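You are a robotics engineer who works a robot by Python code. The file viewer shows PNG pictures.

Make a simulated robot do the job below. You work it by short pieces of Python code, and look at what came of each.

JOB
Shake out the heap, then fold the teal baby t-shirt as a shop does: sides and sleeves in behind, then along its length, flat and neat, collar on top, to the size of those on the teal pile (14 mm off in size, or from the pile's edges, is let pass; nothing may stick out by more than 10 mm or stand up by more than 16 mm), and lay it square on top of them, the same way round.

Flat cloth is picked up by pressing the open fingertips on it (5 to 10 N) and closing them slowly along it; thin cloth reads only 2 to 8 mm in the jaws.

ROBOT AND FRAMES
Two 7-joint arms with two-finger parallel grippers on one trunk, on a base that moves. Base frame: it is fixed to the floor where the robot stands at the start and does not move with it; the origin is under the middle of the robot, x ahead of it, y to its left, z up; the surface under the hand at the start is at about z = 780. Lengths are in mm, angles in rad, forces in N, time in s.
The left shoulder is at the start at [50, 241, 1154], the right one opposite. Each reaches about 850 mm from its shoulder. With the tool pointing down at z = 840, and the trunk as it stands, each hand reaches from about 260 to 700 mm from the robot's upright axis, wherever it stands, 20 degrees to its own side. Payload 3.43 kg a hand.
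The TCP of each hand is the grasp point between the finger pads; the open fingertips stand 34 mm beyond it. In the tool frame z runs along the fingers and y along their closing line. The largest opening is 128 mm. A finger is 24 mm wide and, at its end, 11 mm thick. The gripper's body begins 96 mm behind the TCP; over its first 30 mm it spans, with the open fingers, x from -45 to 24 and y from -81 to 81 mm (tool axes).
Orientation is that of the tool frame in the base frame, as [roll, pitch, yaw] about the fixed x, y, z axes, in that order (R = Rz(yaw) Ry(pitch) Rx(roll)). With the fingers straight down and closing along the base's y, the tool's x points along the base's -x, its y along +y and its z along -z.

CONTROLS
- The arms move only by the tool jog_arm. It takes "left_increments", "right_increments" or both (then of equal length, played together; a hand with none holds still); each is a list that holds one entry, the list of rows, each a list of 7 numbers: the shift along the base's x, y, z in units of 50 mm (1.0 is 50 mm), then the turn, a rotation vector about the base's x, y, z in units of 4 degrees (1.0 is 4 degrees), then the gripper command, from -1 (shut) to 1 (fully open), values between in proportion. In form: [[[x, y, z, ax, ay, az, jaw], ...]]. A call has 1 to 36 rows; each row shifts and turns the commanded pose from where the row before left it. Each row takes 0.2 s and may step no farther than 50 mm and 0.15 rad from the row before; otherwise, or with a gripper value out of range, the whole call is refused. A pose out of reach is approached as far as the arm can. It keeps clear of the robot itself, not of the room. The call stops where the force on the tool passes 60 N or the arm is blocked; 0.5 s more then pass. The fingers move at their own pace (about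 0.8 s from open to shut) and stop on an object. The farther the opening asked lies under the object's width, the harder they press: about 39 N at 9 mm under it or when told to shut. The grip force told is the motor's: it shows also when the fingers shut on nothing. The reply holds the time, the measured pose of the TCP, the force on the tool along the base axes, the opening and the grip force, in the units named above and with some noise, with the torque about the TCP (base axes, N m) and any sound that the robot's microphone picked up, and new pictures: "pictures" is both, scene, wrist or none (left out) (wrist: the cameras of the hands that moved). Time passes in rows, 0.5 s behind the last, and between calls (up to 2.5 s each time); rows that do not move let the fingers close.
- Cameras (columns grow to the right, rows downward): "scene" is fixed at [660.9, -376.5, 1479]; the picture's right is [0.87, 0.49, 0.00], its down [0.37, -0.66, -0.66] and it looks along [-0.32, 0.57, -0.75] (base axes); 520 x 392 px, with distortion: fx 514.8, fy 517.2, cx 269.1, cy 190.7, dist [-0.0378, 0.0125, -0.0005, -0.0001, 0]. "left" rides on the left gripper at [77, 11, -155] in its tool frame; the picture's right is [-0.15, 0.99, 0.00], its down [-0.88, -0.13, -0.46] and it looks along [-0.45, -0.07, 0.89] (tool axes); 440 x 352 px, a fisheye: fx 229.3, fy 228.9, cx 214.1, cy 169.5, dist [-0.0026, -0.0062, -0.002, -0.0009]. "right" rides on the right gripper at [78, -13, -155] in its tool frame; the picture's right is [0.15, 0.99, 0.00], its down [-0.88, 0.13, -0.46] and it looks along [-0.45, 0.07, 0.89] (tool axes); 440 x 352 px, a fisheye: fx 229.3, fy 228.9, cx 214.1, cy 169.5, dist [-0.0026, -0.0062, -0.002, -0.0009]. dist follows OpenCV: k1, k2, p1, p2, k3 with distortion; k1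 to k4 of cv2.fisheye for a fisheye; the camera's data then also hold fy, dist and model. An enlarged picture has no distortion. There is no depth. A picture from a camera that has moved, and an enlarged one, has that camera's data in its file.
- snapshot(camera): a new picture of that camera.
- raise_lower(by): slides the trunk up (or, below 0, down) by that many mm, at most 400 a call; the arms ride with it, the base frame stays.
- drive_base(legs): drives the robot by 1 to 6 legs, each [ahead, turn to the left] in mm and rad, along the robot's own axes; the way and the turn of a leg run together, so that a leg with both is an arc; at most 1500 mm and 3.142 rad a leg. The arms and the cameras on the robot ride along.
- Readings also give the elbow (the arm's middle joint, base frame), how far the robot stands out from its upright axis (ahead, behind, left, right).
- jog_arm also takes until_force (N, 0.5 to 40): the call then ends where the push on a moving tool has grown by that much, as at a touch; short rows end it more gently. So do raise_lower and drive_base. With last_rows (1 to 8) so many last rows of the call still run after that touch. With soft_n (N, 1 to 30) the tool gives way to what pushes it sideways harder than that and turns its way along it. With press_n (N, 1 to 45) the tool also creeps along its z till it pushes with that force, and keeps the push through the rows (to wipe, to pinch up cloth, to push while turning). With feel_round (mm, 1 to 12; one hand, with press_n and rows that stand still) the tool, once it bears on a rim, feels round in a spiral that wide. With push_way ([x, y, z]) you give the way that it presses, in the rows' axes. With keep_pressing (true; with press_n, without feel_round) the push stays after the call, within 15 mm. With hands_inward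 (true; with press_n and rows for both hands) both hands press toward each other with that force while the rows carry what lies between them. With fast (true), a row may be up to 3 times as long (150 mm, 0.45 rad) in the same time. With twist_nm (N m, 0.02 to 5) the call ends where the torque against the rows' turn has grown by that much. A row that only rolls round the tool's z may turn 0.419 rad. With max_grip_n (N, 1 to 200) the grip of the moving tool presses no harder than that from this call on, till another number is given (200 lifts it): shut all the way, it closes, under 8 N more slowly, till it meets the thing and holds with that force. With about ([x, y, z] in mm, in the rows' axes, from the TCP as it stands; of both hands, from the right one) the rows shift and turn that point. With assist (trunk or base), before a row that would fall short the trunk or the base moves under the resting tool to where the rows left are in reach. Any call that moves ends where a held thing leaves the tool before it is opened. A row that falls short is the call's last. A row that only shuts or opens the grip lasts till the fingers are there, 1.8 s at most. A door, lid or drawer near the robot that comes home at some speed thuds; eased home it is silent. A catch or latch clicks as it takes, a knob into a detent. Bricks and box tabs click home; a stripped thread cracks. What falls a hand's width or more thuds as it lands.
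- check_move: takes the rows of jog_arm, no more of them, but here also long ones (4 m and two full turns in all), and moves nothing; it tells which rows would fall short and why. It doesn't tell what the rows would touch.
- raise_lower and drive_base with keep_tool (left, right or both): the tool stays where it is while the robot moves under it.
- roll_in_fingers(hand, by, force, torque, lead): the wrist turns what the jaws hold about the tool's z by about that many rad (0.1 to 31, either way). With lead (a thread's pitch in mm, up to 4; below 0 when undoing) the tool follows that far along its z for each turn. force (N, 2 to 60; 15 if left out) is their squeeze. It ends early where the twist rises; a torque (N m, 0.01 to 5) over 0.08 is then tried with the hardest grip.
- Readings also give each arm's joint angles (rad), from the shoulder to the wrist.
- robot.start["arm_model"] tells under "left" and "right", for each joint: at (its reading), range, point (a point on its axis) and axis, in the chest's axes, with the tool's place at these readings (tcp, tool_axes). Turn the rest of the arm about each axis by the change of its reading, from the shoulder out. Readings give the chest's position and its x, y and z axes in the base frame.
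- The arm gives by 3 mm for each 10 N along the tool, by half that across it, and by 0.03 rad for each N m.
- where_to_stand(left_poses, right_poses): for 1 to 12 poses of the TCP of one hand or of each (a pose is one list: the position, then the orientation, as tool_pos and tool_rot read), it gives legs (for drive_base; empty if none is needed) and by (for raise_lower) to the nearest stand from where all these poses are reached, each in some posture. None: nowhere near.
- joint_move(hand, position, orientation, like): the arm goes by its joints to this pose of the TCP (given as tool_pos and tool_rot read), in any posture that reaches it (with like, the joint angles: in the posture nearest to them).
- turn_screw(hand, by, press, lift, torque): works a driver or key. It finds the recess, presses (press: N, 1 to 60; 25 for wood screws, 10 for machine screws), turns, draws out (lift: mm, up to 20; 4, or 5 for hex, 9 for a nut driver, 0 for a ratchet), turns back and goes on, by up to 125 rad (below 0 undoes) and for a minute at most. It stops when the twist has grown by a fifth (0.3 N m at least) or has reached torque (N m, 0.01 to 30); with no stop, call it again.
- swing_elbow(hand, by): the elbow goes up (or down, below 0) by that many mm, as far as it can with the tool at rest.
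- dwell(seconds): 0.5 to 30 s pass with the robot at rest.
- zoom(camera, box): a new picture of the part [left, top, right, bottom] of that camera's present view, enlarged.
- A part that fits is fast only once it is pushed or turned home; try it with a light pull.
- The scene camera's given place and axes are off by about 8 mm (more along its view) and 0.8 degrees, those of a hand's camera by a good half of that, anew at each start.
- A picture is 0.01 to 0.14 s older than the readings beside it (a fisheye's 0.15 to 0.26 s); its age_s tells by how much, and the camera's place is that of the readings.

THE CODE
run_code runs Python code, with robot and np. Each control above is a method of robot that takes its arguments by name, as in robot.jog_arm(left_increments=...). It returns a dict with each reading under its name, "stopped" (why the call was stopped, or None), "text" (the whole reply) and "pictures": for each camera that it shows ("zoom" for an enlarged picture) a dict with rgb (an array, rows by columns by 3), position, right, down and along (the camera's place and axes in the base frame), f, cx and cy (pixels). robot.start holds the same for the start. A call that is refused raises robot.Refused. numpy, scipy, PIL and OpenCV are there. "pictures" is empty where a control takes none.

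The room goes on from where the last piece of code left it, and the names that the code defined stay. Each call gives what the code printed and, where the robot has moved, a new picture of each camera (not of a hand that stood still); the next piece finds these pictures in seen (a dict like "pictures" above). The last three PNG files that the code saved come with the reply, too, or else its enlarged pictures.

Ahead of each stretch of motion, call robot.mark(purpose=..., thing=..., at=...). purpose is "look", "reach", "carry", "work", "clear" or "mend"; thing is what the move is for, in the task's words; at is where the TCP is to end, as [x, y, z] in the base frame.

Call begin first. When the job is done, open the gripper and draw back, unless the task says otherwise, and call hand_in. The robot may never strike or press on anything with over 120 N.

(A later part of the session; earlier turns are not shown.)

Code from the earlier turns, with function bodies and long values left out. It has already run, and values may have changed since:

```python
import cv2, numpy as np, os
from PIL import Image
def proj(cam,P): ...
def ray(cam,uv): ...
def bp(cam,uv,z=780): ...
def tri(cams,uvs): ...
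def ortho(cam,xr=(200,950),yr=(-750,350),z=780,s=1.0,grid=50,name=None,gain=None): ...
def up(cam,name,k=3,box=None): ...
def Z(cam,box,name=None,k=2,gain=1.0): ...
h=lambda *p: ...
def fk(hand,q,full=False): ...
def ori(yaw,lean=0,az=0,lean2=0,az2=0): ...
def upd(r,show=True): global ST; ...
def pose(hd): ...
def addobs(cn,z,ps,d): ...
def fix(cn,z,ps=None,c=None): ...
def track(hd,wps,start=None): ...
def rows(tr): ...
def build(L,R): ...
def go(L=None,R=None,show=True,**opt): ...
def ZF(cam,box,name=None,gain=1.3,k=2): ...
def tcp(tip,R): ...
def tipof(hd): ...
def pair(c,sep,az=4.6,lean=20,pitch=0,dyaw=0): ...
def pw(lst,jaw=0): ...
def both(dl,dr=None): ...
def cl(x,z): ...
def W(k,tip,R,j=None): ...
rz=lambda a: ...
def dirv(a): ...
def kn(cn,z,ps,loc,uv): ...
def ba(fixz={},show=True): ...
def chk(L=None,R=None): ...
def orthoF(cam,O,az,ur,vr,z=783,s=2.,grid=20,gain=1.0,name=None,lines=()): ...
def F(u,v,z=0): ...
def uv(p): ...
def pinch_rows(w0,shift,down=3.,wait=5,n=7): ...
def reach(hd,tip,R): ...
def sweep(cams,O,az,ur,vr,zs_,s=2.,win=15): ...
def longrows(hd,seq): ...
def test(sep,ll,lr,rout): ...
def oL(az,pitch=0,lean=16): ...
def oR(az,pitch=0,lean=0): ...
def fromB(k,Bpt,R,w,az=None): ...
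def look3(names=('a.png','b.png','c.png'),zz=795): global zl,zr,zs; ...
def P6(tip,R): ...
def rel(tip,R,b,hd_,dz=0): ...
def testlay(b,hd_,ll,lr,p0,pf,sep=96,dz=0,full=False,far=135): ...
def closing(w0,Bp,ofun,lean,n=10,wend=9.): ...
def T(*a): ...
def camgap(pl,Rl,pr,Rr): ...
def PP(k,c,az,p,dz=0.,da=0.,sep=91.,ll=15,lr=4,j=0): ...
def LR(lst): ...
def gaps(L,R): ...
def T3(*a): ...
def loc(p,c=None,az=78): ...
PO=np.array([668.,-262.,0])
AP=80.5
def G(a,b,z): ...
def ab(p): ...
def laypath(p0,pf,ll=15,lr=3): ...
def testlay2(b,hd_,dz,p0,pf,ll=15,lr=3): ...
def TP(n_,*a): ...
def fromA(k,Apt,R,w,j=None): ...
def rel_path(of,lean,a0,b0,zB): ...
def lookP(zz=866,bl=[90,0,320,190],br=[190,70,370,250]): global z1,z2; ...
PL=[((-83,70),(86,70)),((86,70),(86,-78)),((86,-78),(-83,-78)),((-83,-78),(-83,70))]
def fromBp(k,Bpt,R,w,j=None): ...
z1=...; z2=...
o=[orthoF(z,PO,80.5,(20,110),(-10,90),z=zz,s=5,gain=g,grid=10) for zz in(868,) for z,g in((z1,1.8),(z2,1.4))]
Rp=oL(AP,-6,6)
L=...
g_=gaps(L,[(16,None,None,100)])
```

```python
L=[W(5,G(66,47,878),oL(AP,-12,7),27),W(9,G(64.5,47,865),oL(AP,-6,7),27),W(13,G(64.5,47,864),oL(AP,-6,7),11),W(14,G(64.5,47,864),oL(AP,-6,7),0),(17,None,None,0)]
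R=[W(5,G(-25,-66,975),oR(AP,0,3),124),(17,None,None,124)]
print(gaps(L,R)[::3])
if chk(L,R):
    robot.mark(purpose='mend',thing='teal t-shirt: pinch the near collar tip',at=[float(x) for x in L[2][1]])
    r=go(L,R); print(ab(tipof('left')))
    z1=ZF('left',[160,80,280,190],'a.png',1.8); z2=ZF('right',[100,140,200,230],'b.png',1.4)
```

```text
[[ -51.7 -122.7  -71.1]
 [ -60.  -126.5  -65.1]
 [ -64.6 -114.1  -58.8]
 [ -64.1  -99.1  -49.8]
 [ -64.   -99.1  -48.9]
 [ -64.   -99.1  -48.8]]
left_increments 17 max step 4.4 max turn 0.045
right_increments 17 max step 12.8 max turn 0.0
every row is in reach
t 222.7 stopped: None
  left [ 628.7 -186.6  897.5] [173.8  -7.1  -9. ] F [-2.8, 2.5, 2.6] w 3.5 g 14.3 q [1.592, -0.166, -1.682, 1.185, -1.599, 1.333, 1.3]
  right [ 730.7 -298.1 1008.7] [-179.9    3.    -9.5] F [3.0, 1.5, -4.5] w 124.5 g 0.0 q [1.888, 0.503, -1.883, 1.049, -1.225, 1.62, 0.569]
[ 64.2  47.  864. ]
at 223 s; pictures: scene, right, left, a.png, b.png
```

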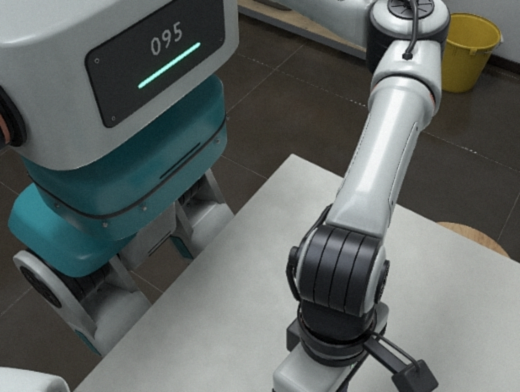

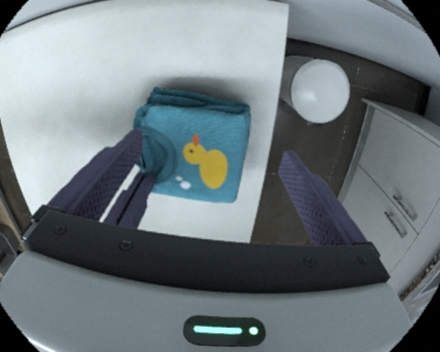

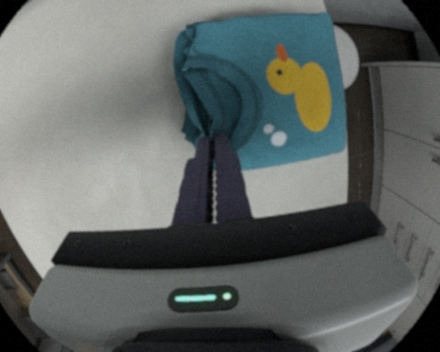

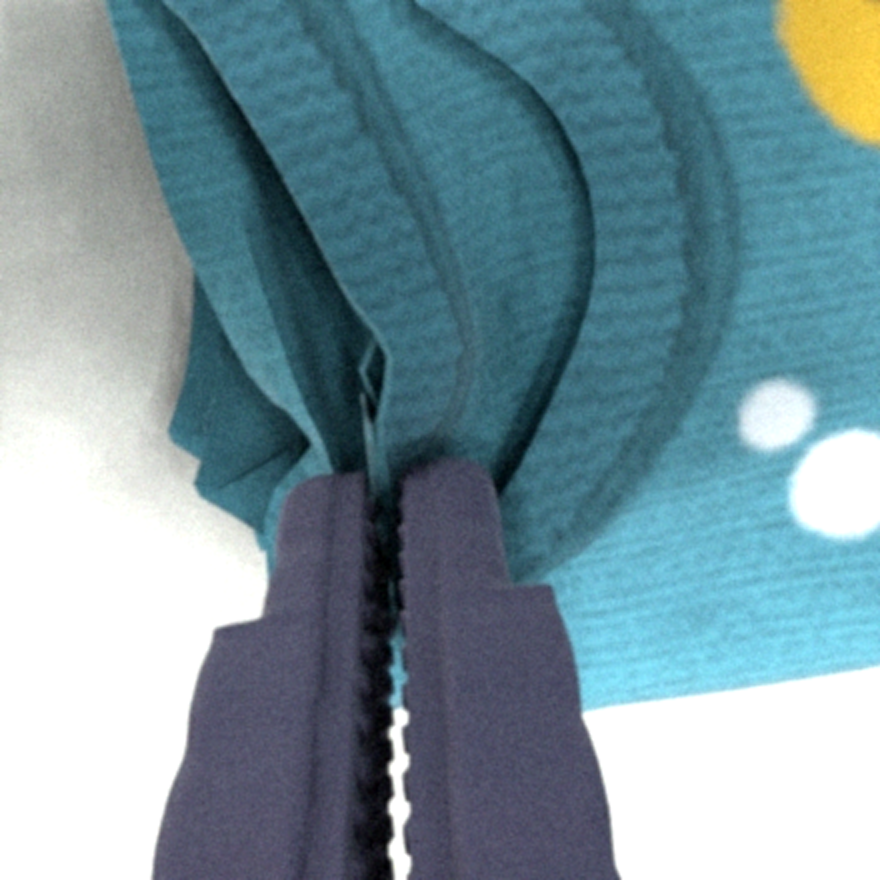

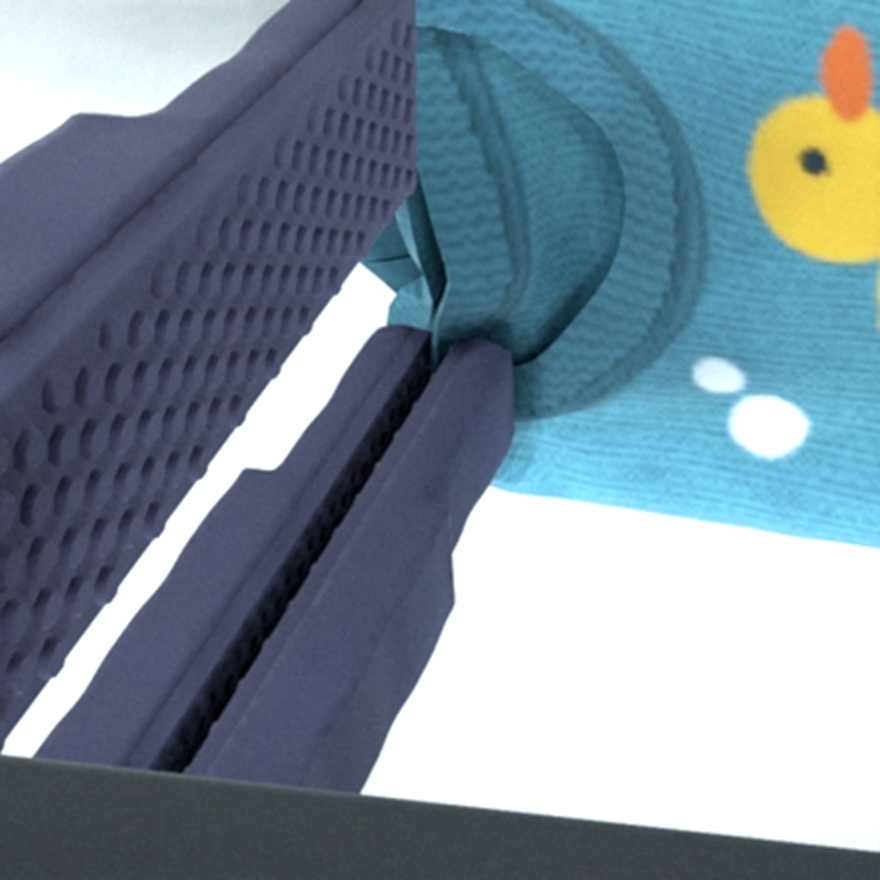

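```python
L=[W(9,G(81.5,45,864),oL(AP,-30,7),0)]
if chk(L,None):
    robot.mark(purpose='mend',thing='teal t-shirt: draw the near collar tip forward',at=[float(x) for x in L[-1][1]])
    r=go(L,None); print(ab(tipof('left')))
    z1=ZF('left',[160,20,350,190],'a.png',1.6); z2=ZF('right',[100,80,260,230],'b.png',1.4)
    o=[orthoF(z,PO,80.5,(-110,110),(-100,100),z=864,s=3,gain=g,lines=PL) for z,g in((z1,1.6),(z2,1.3))]
    Image.fromarray(np.hstack(o)).save('c.png'); print(ab(z1['position']),ab(z2['position']))
```

```text
left_increments 9 max step 5.1 max turn 0.069
every row is in reach
t 224.7 stopped: None
  left [ 635.2 -157.3  892.8] [150.1  -5.9  -6.1] F [-4.3, 1.5, 3.7] w 3.5 g 13.4 q [1.442, 0.216, -1.59, 1.531, -1.646, 0.99, 1.271]
  right [ 730.7 -298.1 1008.7] [-179.9    3.    -9.5] F [2.7, 1.5, -4.3] w 124.5 g 0.0 q [1.888, 0.503, -1.883, 1.049, -1.225, 1.62, 0.569]
[ 81.1  45.6 863.5]
[ 170.5   -9.5 1045.7] [ -14.8 -152.1 1155.4]
at 225 s; pictures: scene, left, a.png, b.png, c.png
```

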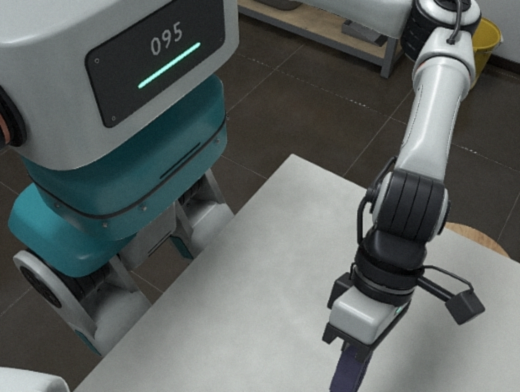

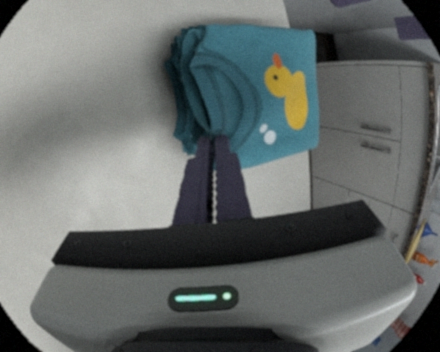

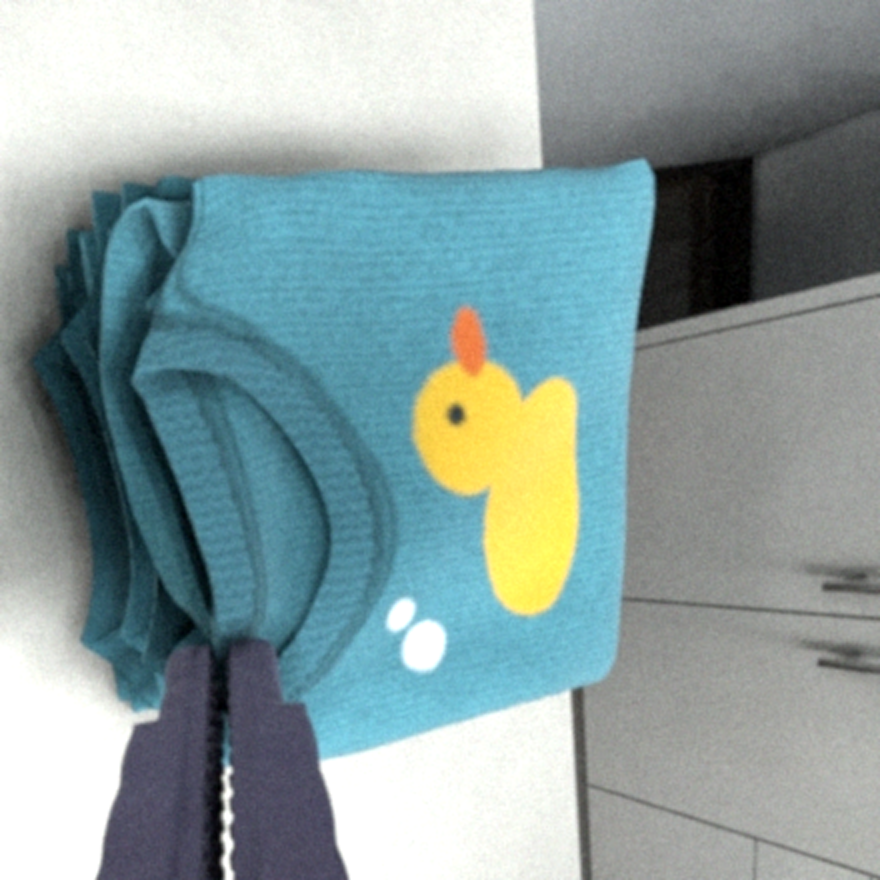

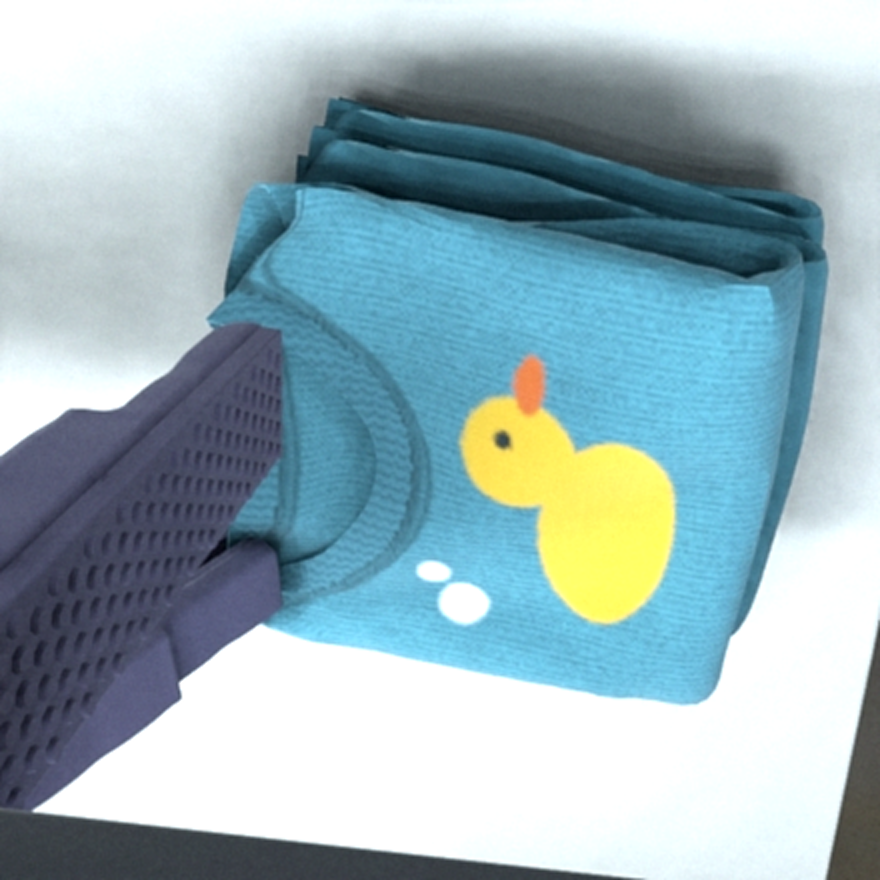

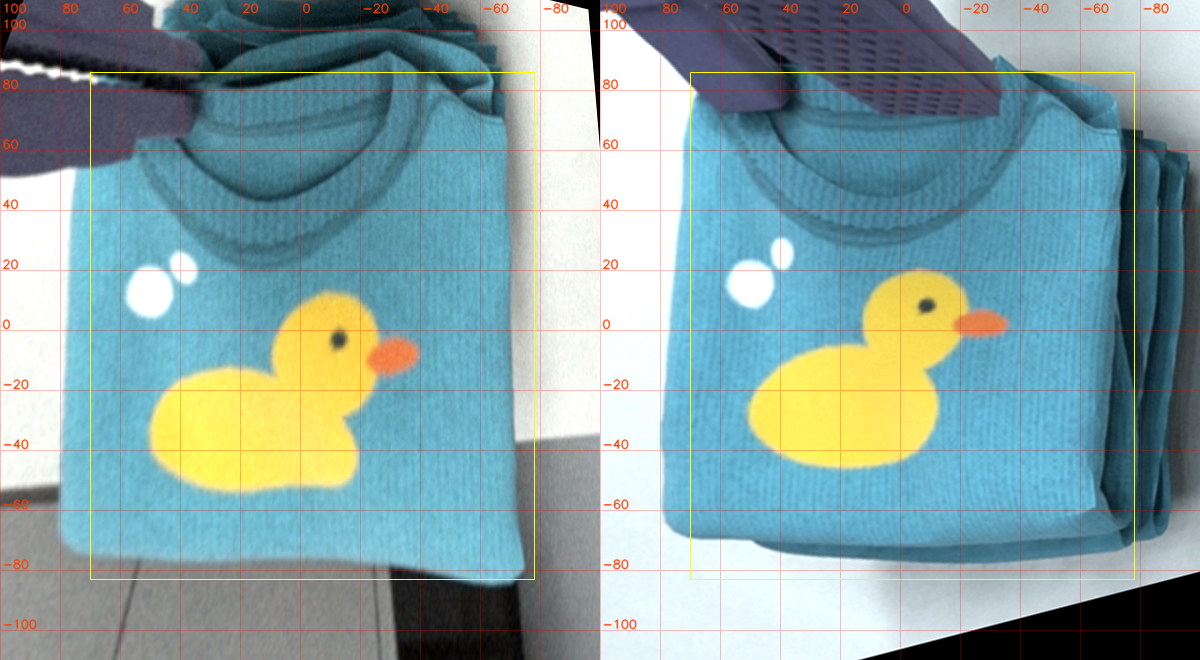

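```python
L=[fromA(1,G(79.8,45.6,865),oL(AP,-30,7),4,13),fromA(3,G(80,45.6,871),oL(AP,-30,7),16,20),fromA(6,G(88,48,884),oL(AP,-26,7),20,22),W(12,G(70,100,905),oL(AP,-12,10),26)]
R=[(5,None,None,124),W(12,G(10,-60,965),oR(AP,0,3),124)]
print(gaps(L,R)[::3])
if chk(L,R):
    robot.mark(purpose='clear',thing='teal t-shirt collar tip',at=[float(x) for x in L[-1][1]])
    r=go(L,R); lookP(864,[130,0,340,140],[130,75,300,225])
```

```text
[[ -61.  -194.4  -27.7]
 [ -61.8 -201.2  -30.9]
 [ -64.8 -196.8  -49.7]
 [ -94.8 -138.   -79.8]
 [-124.   -90.7  -97.1]]
left_increments 12 max step 16.5 max turn 0.056
right_increments 12 max step 7.9 max turn 0.0
every row is in reach
t 227.6 stopped: None
  left [ 576.1 -168.3  938.2] [167.6 -10.   -7.1] F [-3.8, 2.4, 2.2] w 25.5 g 0.1 q [1.662, -0.003, -1.63, 1.593, -1.656, 1.295, 1.58]
  right [ 730.6 -261.8  998.5] [-179.9    3.    -9.4] F [2.0, -0.3, -4.6] w 124.5 g 0.0 q [1.871, 0.452, -1.874, 1.082, -1.222, 1.593, 0.649]
[ 101.4   57.2 1108.9] [  21.3 -145.8 1145.1]
at 228 s; pictures: scene, right, left, a.png, b.png, c.png
```

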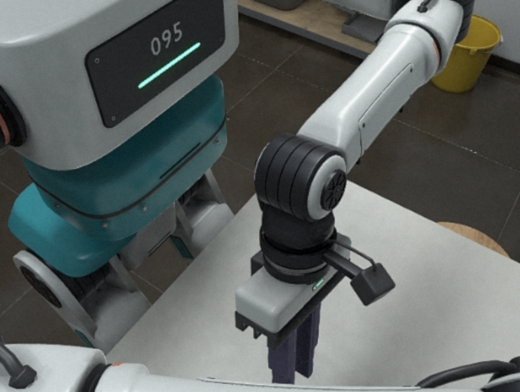

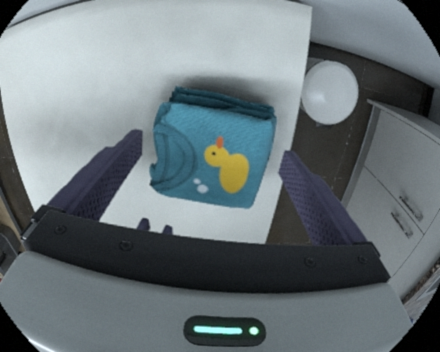

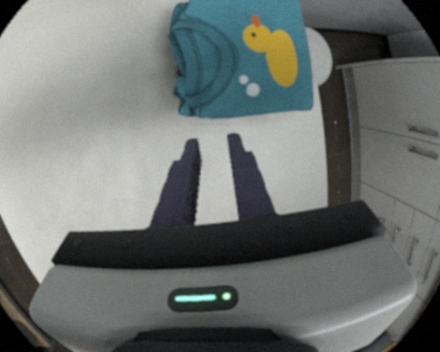

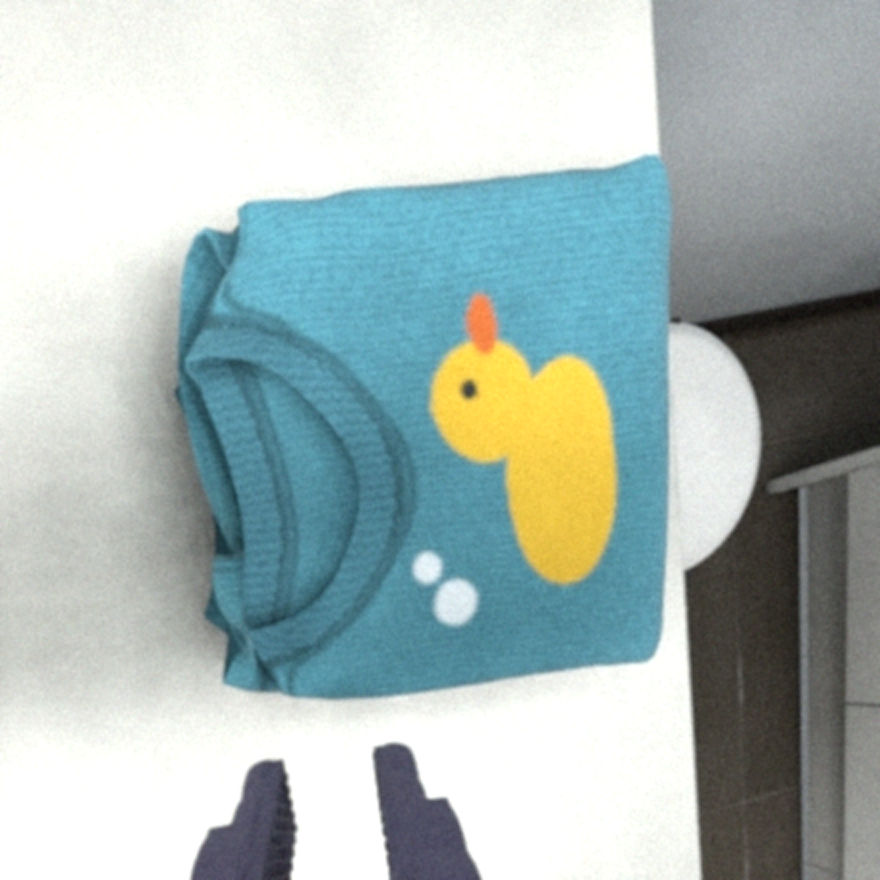

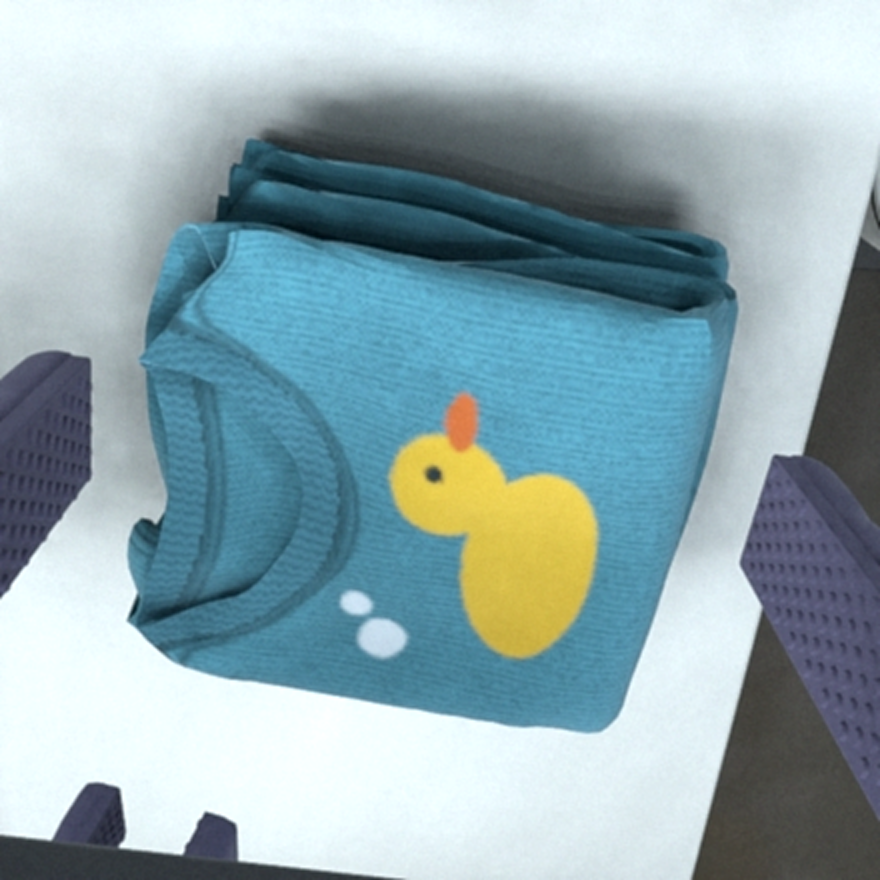

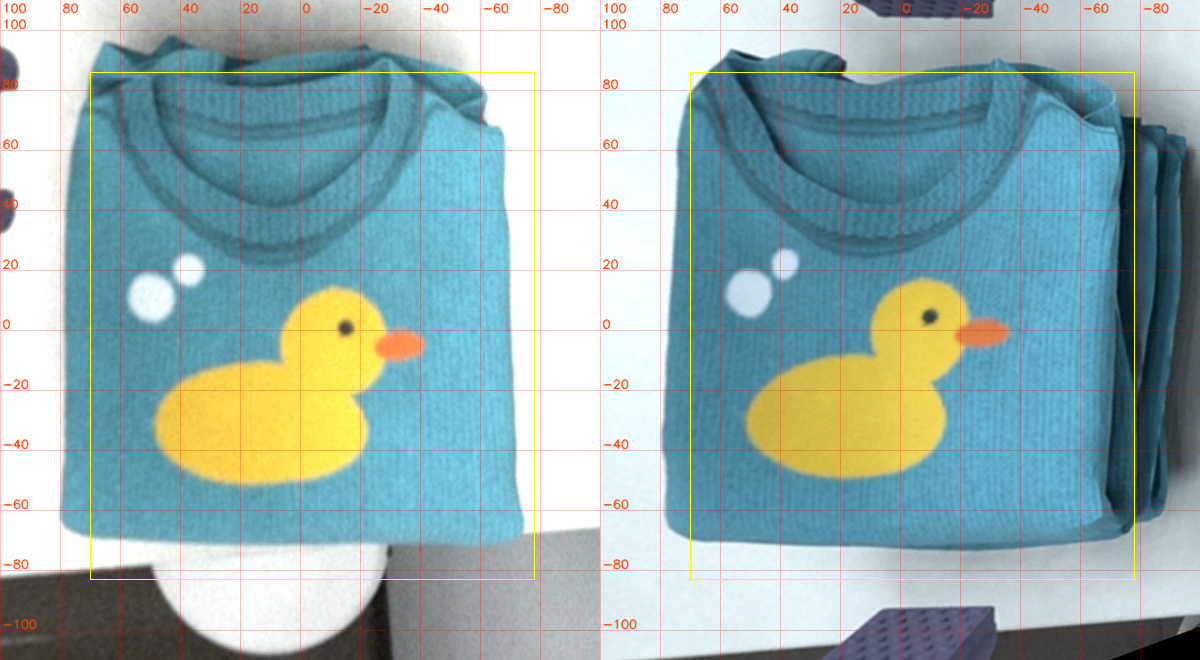

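```python
TP('R fold corner',(z1,(650,157)),(z2,(708,320))); TP('L tip',(z1,(248,634)),(z2,(130,620))); TP('R tip',(z1,(187,360)),(z2,(141,360))); TP('eye',(z1,(469,389)),(z2,(434,474)))
Rp=oR(AP,-1,0)
R=[W(5,G(-2,-45,890),oR(AP,0,1),84),W(10,G(-6,-38,859),Rp,84),(12,None,None,84)]
L=[W(6,G(60,125,905),oL(AP,-10,12),26),(12,None,None,26)]
print(gaps(L,R)[::3])
if chk(L,R):
    robot.mark(purpose='reach',thing='teal t-shirt: fingertips on its front, to slide it square',at=[float(x) for x in R[1][1]])
    r=go(L,R); print(r.get('right_mean force'),ab(tipof('right'))); lookP(864,[130,0,340,140],[100,75,320,235])
```

```text
R fold corner [-59.7 -69.8 872.1] [0.5 0.5]
L tip [ 87.8  49.9 873.9] [2.5 2.5]
R tip [ 90.  -31.2 861.4] [0.6 0.6]
eye [  4.1 -13.4 871.5] [0.6 0.6]
[[-124.7  -91.7  -98. ]
 [-130.9  -90.1 -143. ]
 [-134.9  -86.6 -188.1]
 [-127.7  -85.9 -211.2]
 [-127.   -85.7 -213.3]]
left_increments 12 max step 6.8 max turn 0.012
right_increments 12 max step 20.7 max turn 0.009
every row is in reach
t 230.0 stopped: None
  left [ 549.1 -175.3  937.3] [169.5 -11.9  -7.5] F [-4.9, 3.9, 2.6] w 25.5 g 0.1 q [1.686, -0.059, -1.646, 1.646, -1.691, 1.321, 1.686]
  right [ 704.9 -274.3  893.5] [178.8   0.2  -9.9] F [3.6, 1.1, -3.2] w 84.3 g 0.1 q [1.761, 0.572, -1.972, 1.342, -1.353, 1.339, 0.782]
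[3.51, 1.07, -3.25] [ -6.7 -38.3 859.5]
[  84.2   88.1 1110.2] [   7.3 -115.6 1043.9]
at 230 s; pictures: scene, right, left, a.png, b.png, c.png
```

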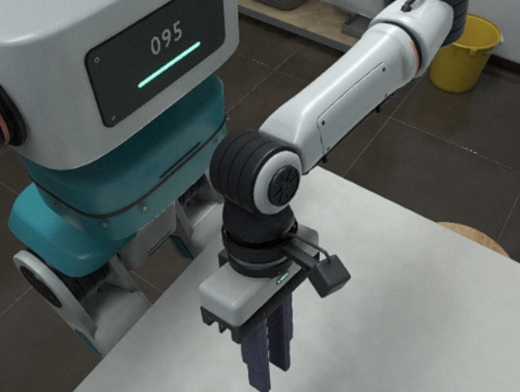

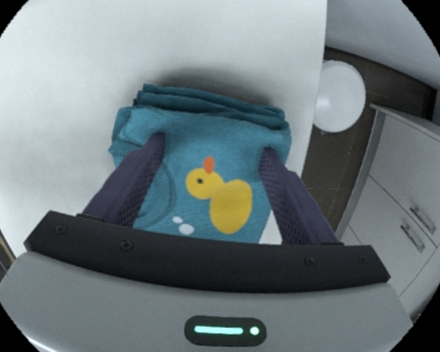

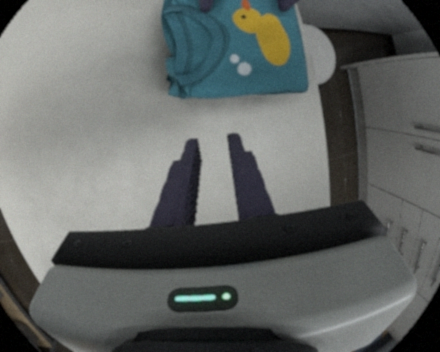

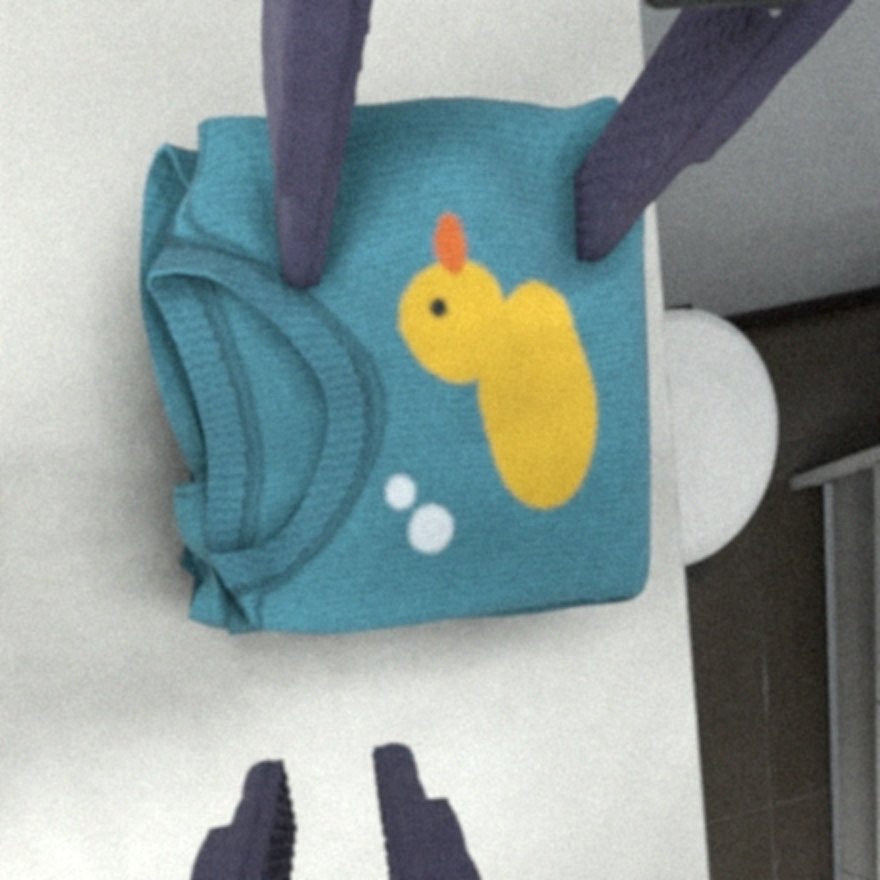

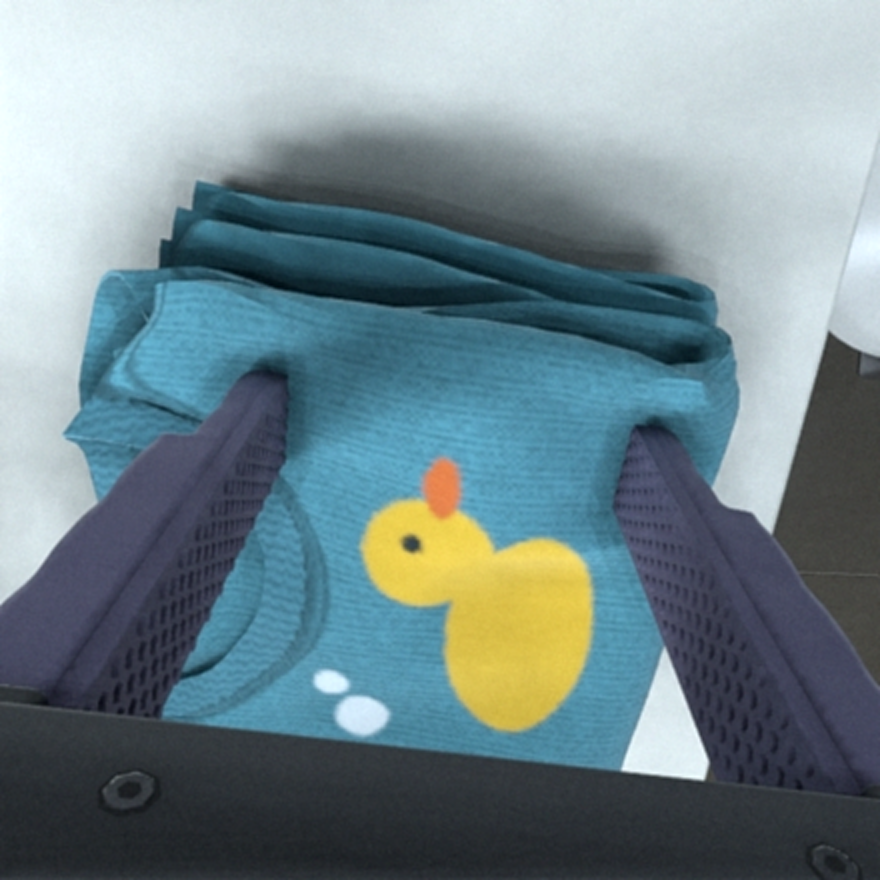

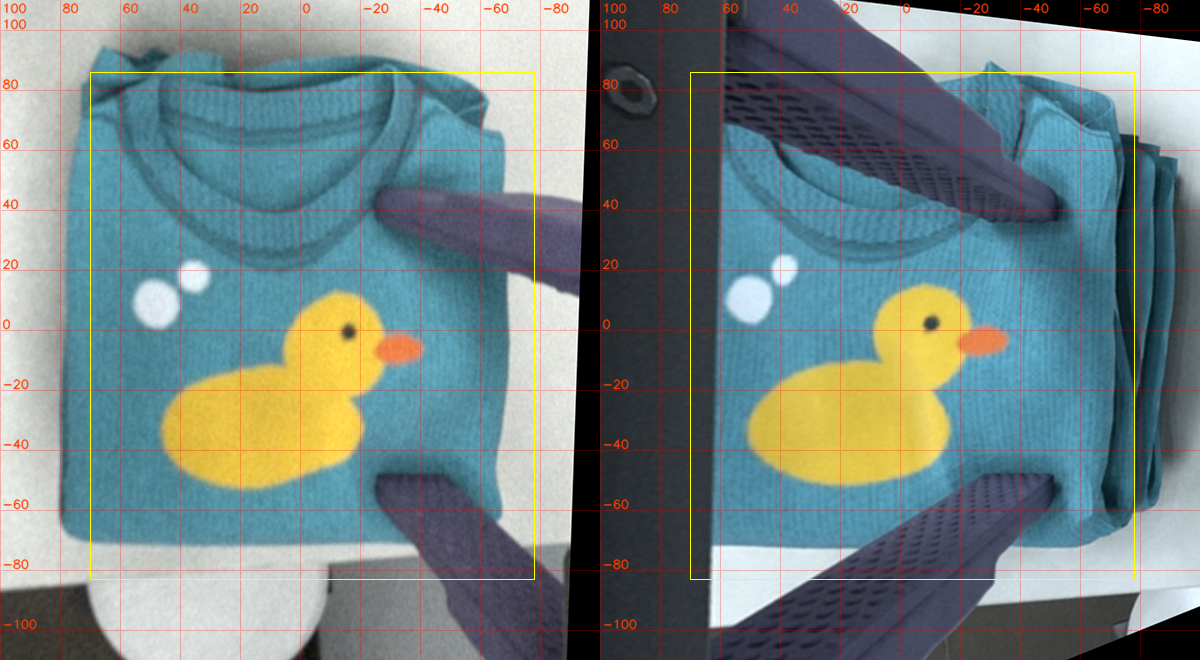

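```python
R=[W(7,G(-15.5,-45,859),Rp,84)]
if chk(None,R):
    robot.mark(purpose='work',thing='teal t-shirt: slide it square on the pile',at=[float(x) for x in R[0][1]])
    r=go(None,R); print(ab(tipof('right'))); lookP(864,[130,0,340,140],[100,75,320,235])
```

```text
right_increments 7 max step 2.4 max turn 0.002
every row is in reach
t 231.9 stopped: None
  left [ 549.1 -175.3  937.4] [169.5 -11.9  -7.5] F [-4.7, 3.6, 3.0] w 25.5 g 0.1 q [1.686, -0.059, -1.646, 1.646, -1.691, 1.321, 1.686]
  right [ 709.9 -284.1  892.5] [179.2  -0.1  -9.4] F [1.9, 2.6, -3.3] w 84.3 g 0.1 q [1.754, 0.585, -1.969, 1.318, -1.354, 1.335, 0.74]
[-15.3 -45.  858.5]
[  84.2   88.2 1110.2] [  -1.7 -121.1 1043.3]
at 232 s; pictures: scene, right, a.png, b.png, c.png
```

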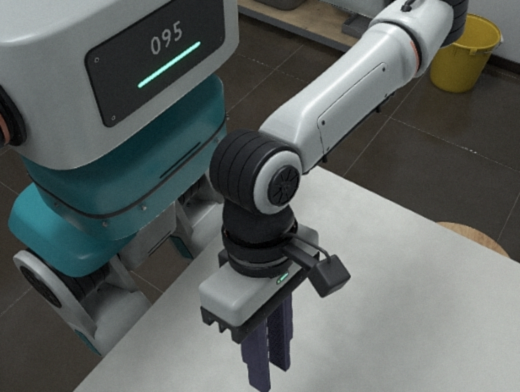

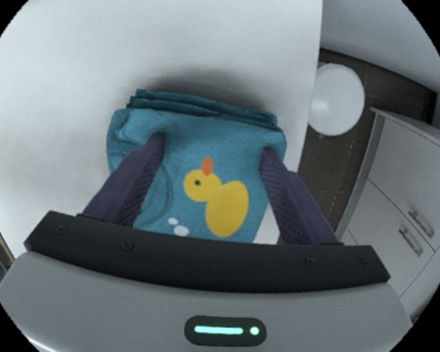

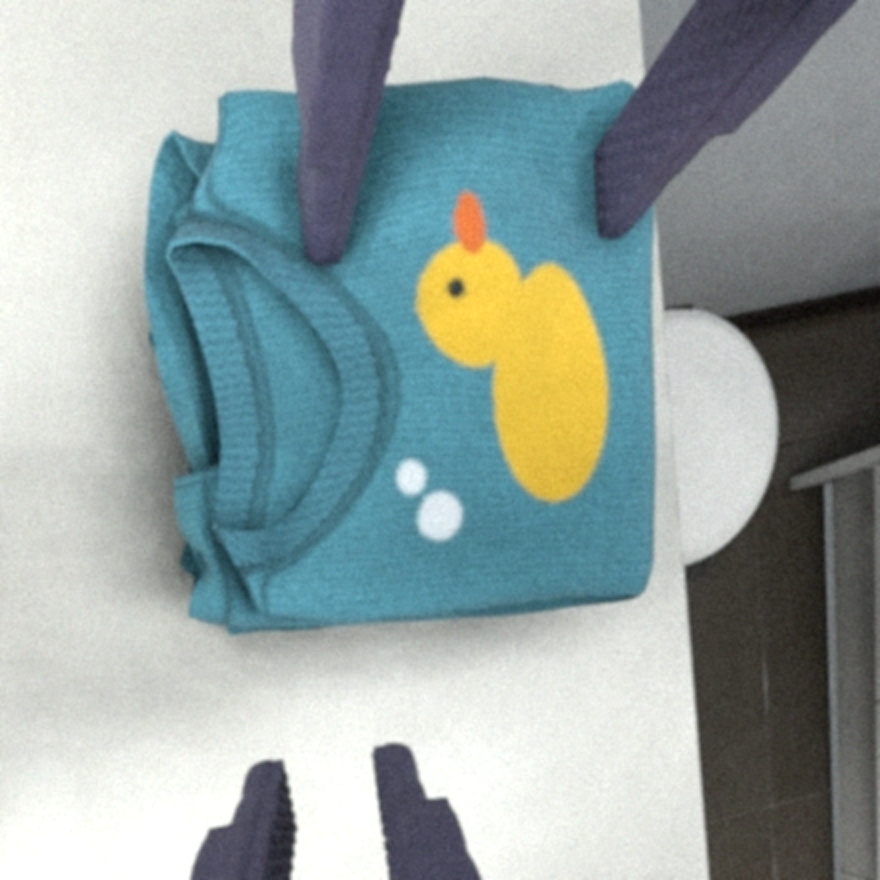

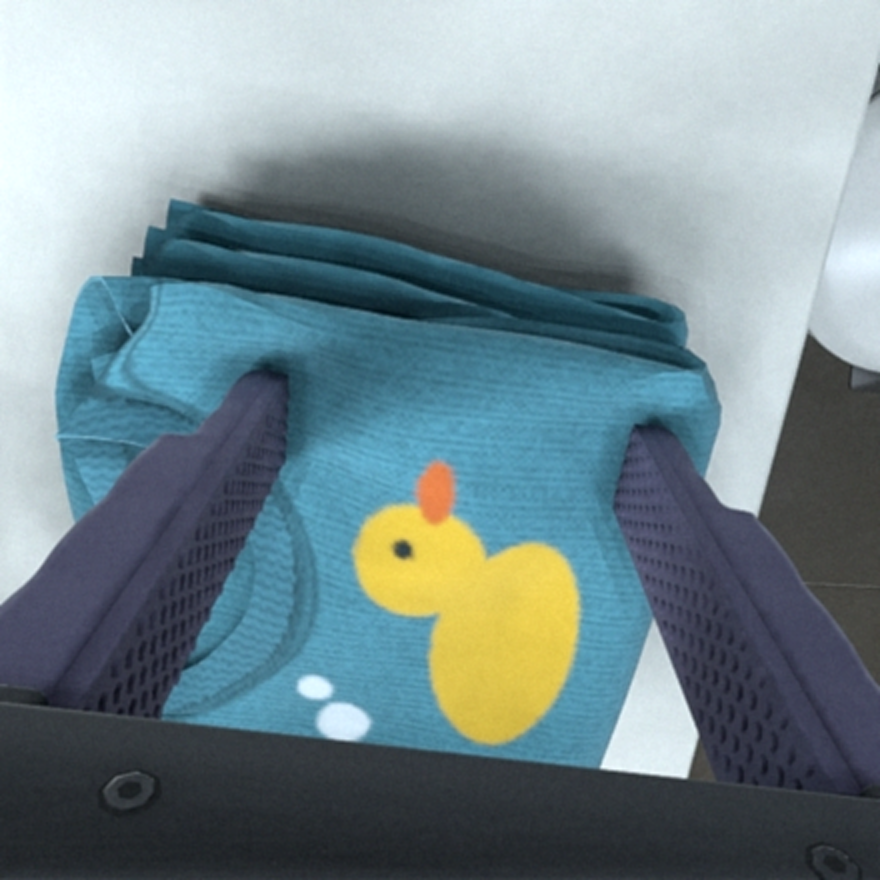

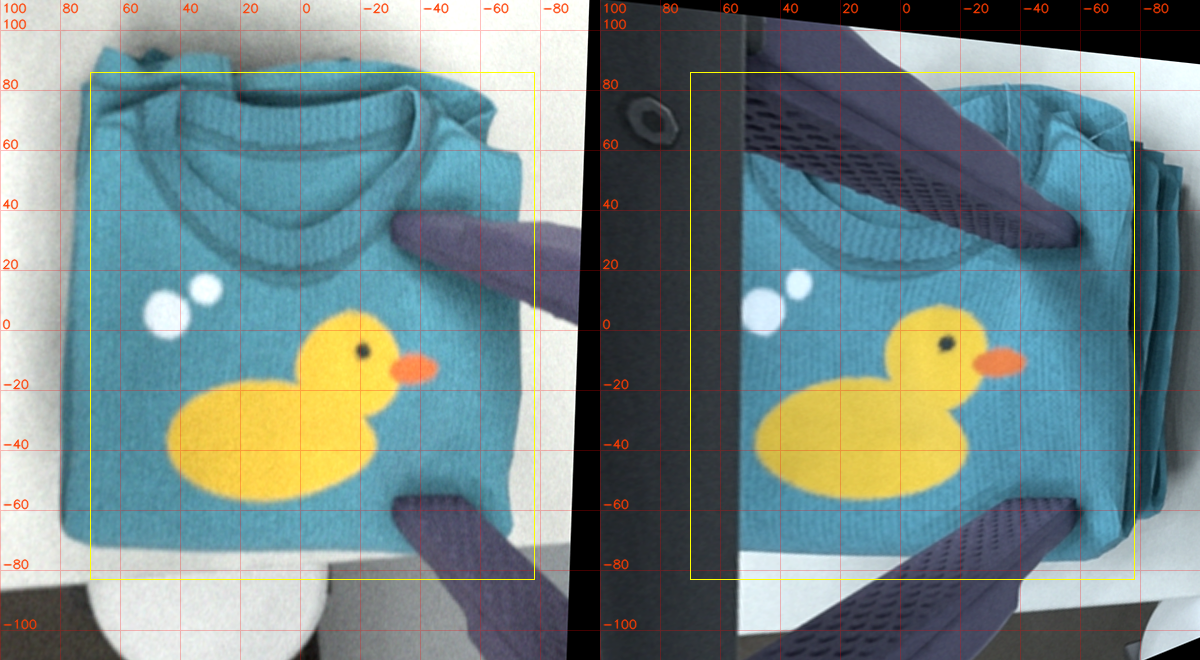

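```python
y1=ZF('left',[155,45,225,110],'c.png',1.9)
for p in(0,-3):
    RLs=oL(AP,p,16)
    L=[W(5,G(15,75,892),oL(AP,-4,16),64),W(10,G(2,54,856.5),RLs,64),(12,None,None,64)]
    print(gaps(L,[(12,None,None,84)])[::3]); chk(L,None)
```

```text
[[-133.1  -97.1 -213.5]
 [-114.2  -59.3 -209.9]
 [ -91.8  -22.9 -197.1]
 [ -78.    -5.3 -170.3]
 [ -76.7   -3.7 -167.1]]
left_increments 12 max step 18.5 max turn 0.035
left hand would fall short: row 5, 6, 7, 8, 9, 10 (row 5: the arm would meet the robot's body; short by 5.0 mm and 0.017 rad; no clear posture reaches the last pose from here; it does with the tool turned by [-0.209, -0.157, -0.052] rad about the base axes; with assist the robot looks for a place from which the rows are in reach)
[[-133.1  -97.1 -213.5]
 [-114.2  -57.8 -209.9]
 [ -91.7  -25.4 -197.1]
 [ -77.9  -15.2 -170.7]
 [ -76.7  -14.4 -167.6]]
left_increments 12 max step 18.6 max turn 0.037
left hand would fall short: row 5, 6, 7, 8, 9, 10 (row 5: the arm would meet the robot's body; short by 5.0 mm and 0.0 rad; no clear posture reaches the last pose from here; it does with the tool turned by [-0.209, -0.157, -0.035] rad about the base axes; with assist the robot looks for a place from which the rows are in reach)
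at 232 s; pictures: scene, c.png
```

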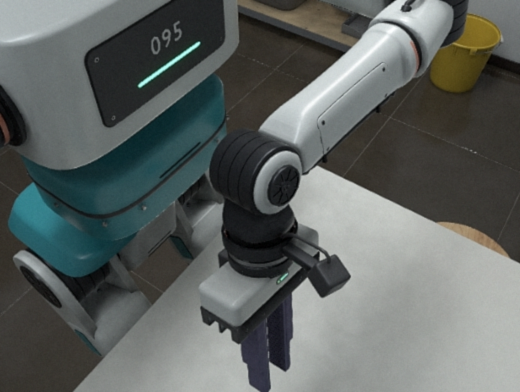

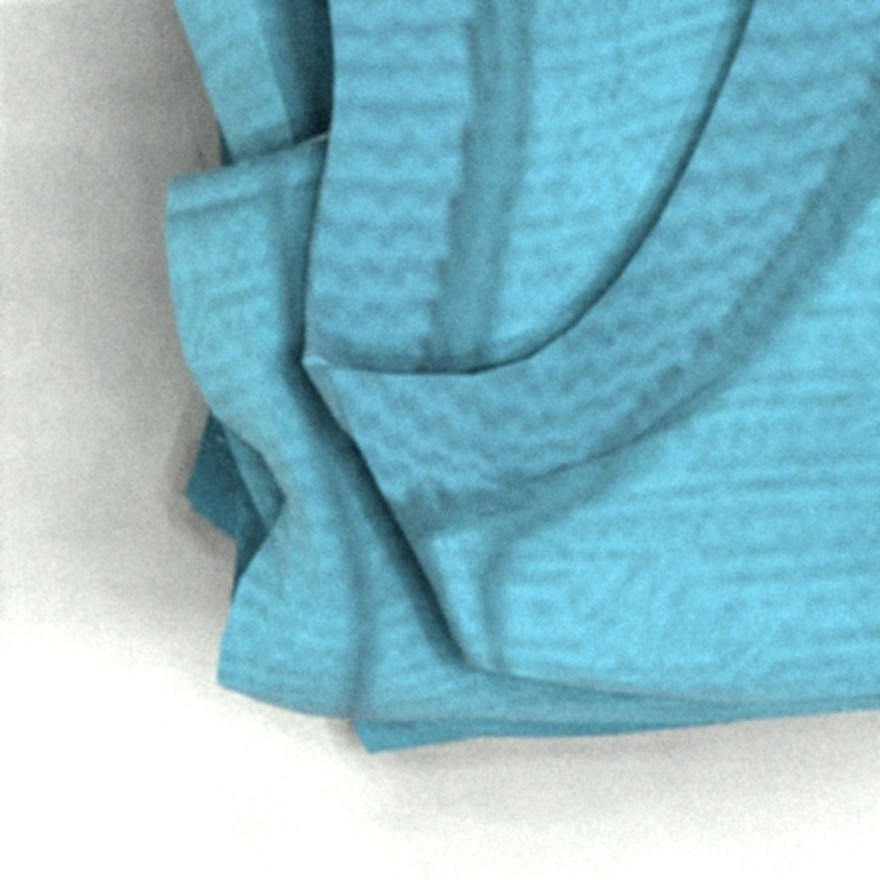

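```python
RLs=oL(AP,-22,12)
L=[W(5,G(38,72,885),oL(AP,-20,12),12),W(6,G(34,62,876),RLs,0),W(10,G(32,53,858.5),RLs,0),(11,None,None,0)]
print(gaps(L,[(11,None,None,84)])[::3])
if chk(L,None):
    robot.mark(purpose='reach',thing='teal t-shirt: fingertips on its near shoulder',at=[float(x) for x in L[2][1]])
    r=go(L,None); print(r.get('left_mean force'),ab(tipof('left')))
    L=[W(7,G(42,54,858.5),RLs,0)]; R=[W(7,G(-5,-44,859),Rp,84)]
    if chk(L,R):
        robot.mark(purpose='work',thing='teal t-shirt: stroke the collar over the hem',at=[float(x) for x in L[0][1]])
        r=go(L,R); lookP(864,[120,10,330,200],[100,75,320,235])
```

```text
[[-133.1  -97.1 -213.5]
 [-106.3 -102.9 -202.1]
 [ -70.4 -111.7 -175.5]
 [ -62.1 -110.  -159.5]]
left_increments 11 max step 15.6 max turn 0.045
every row is in reach
t 234.5 stopped: None
  left [ 615.6 -208.4  889.5] [157.7 -11.   -4.9] F [-3.2, 2.1, 2.9] w 0.0 g 27.9 q [1.525, -0.017, -1.681, 1.44, -1.761, 1.052, 1.489]
  right [ 709.9 -284.   893. ] [179.2  -0.1  -9.4] F [2.2, 2.0, -3.6] w 84.3 g 0.1 q [1.756, 0.585, -1.969, 1.318, -1.353, 1.337, 0.74]
None [ 31.8  53.5 858.6]
left_increments 7 max step 2.2 max turn 0.001
right_increments 7 max step 2.2 max turn 0.001
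every row is in reach
t 236.2 stopped: None
  left [ 616.8 -198.6  889.1] [157.6 -11.   -4.9] F [-3.5, 1.7, 2.8] w 0.0 g 27.7 q [1.527, 0.016, -1.682, 1.473, -1.766, 1.051, 1.492]
  right [ 710.5 -273.6  892.8] [179.2  -0.1  -9.4] F [2.4, -0.5, -3.1] w 84.3 g 0.5 q [1.754, 0.564, -1.965, 1.319, -1.354, 1.337, 0.763]
[ 107.1   16.9 1054.6] [   8.8 -119.9 1043.6]
at 236 s; pictures: scene, right, left, a.png, b.png, c.png
```

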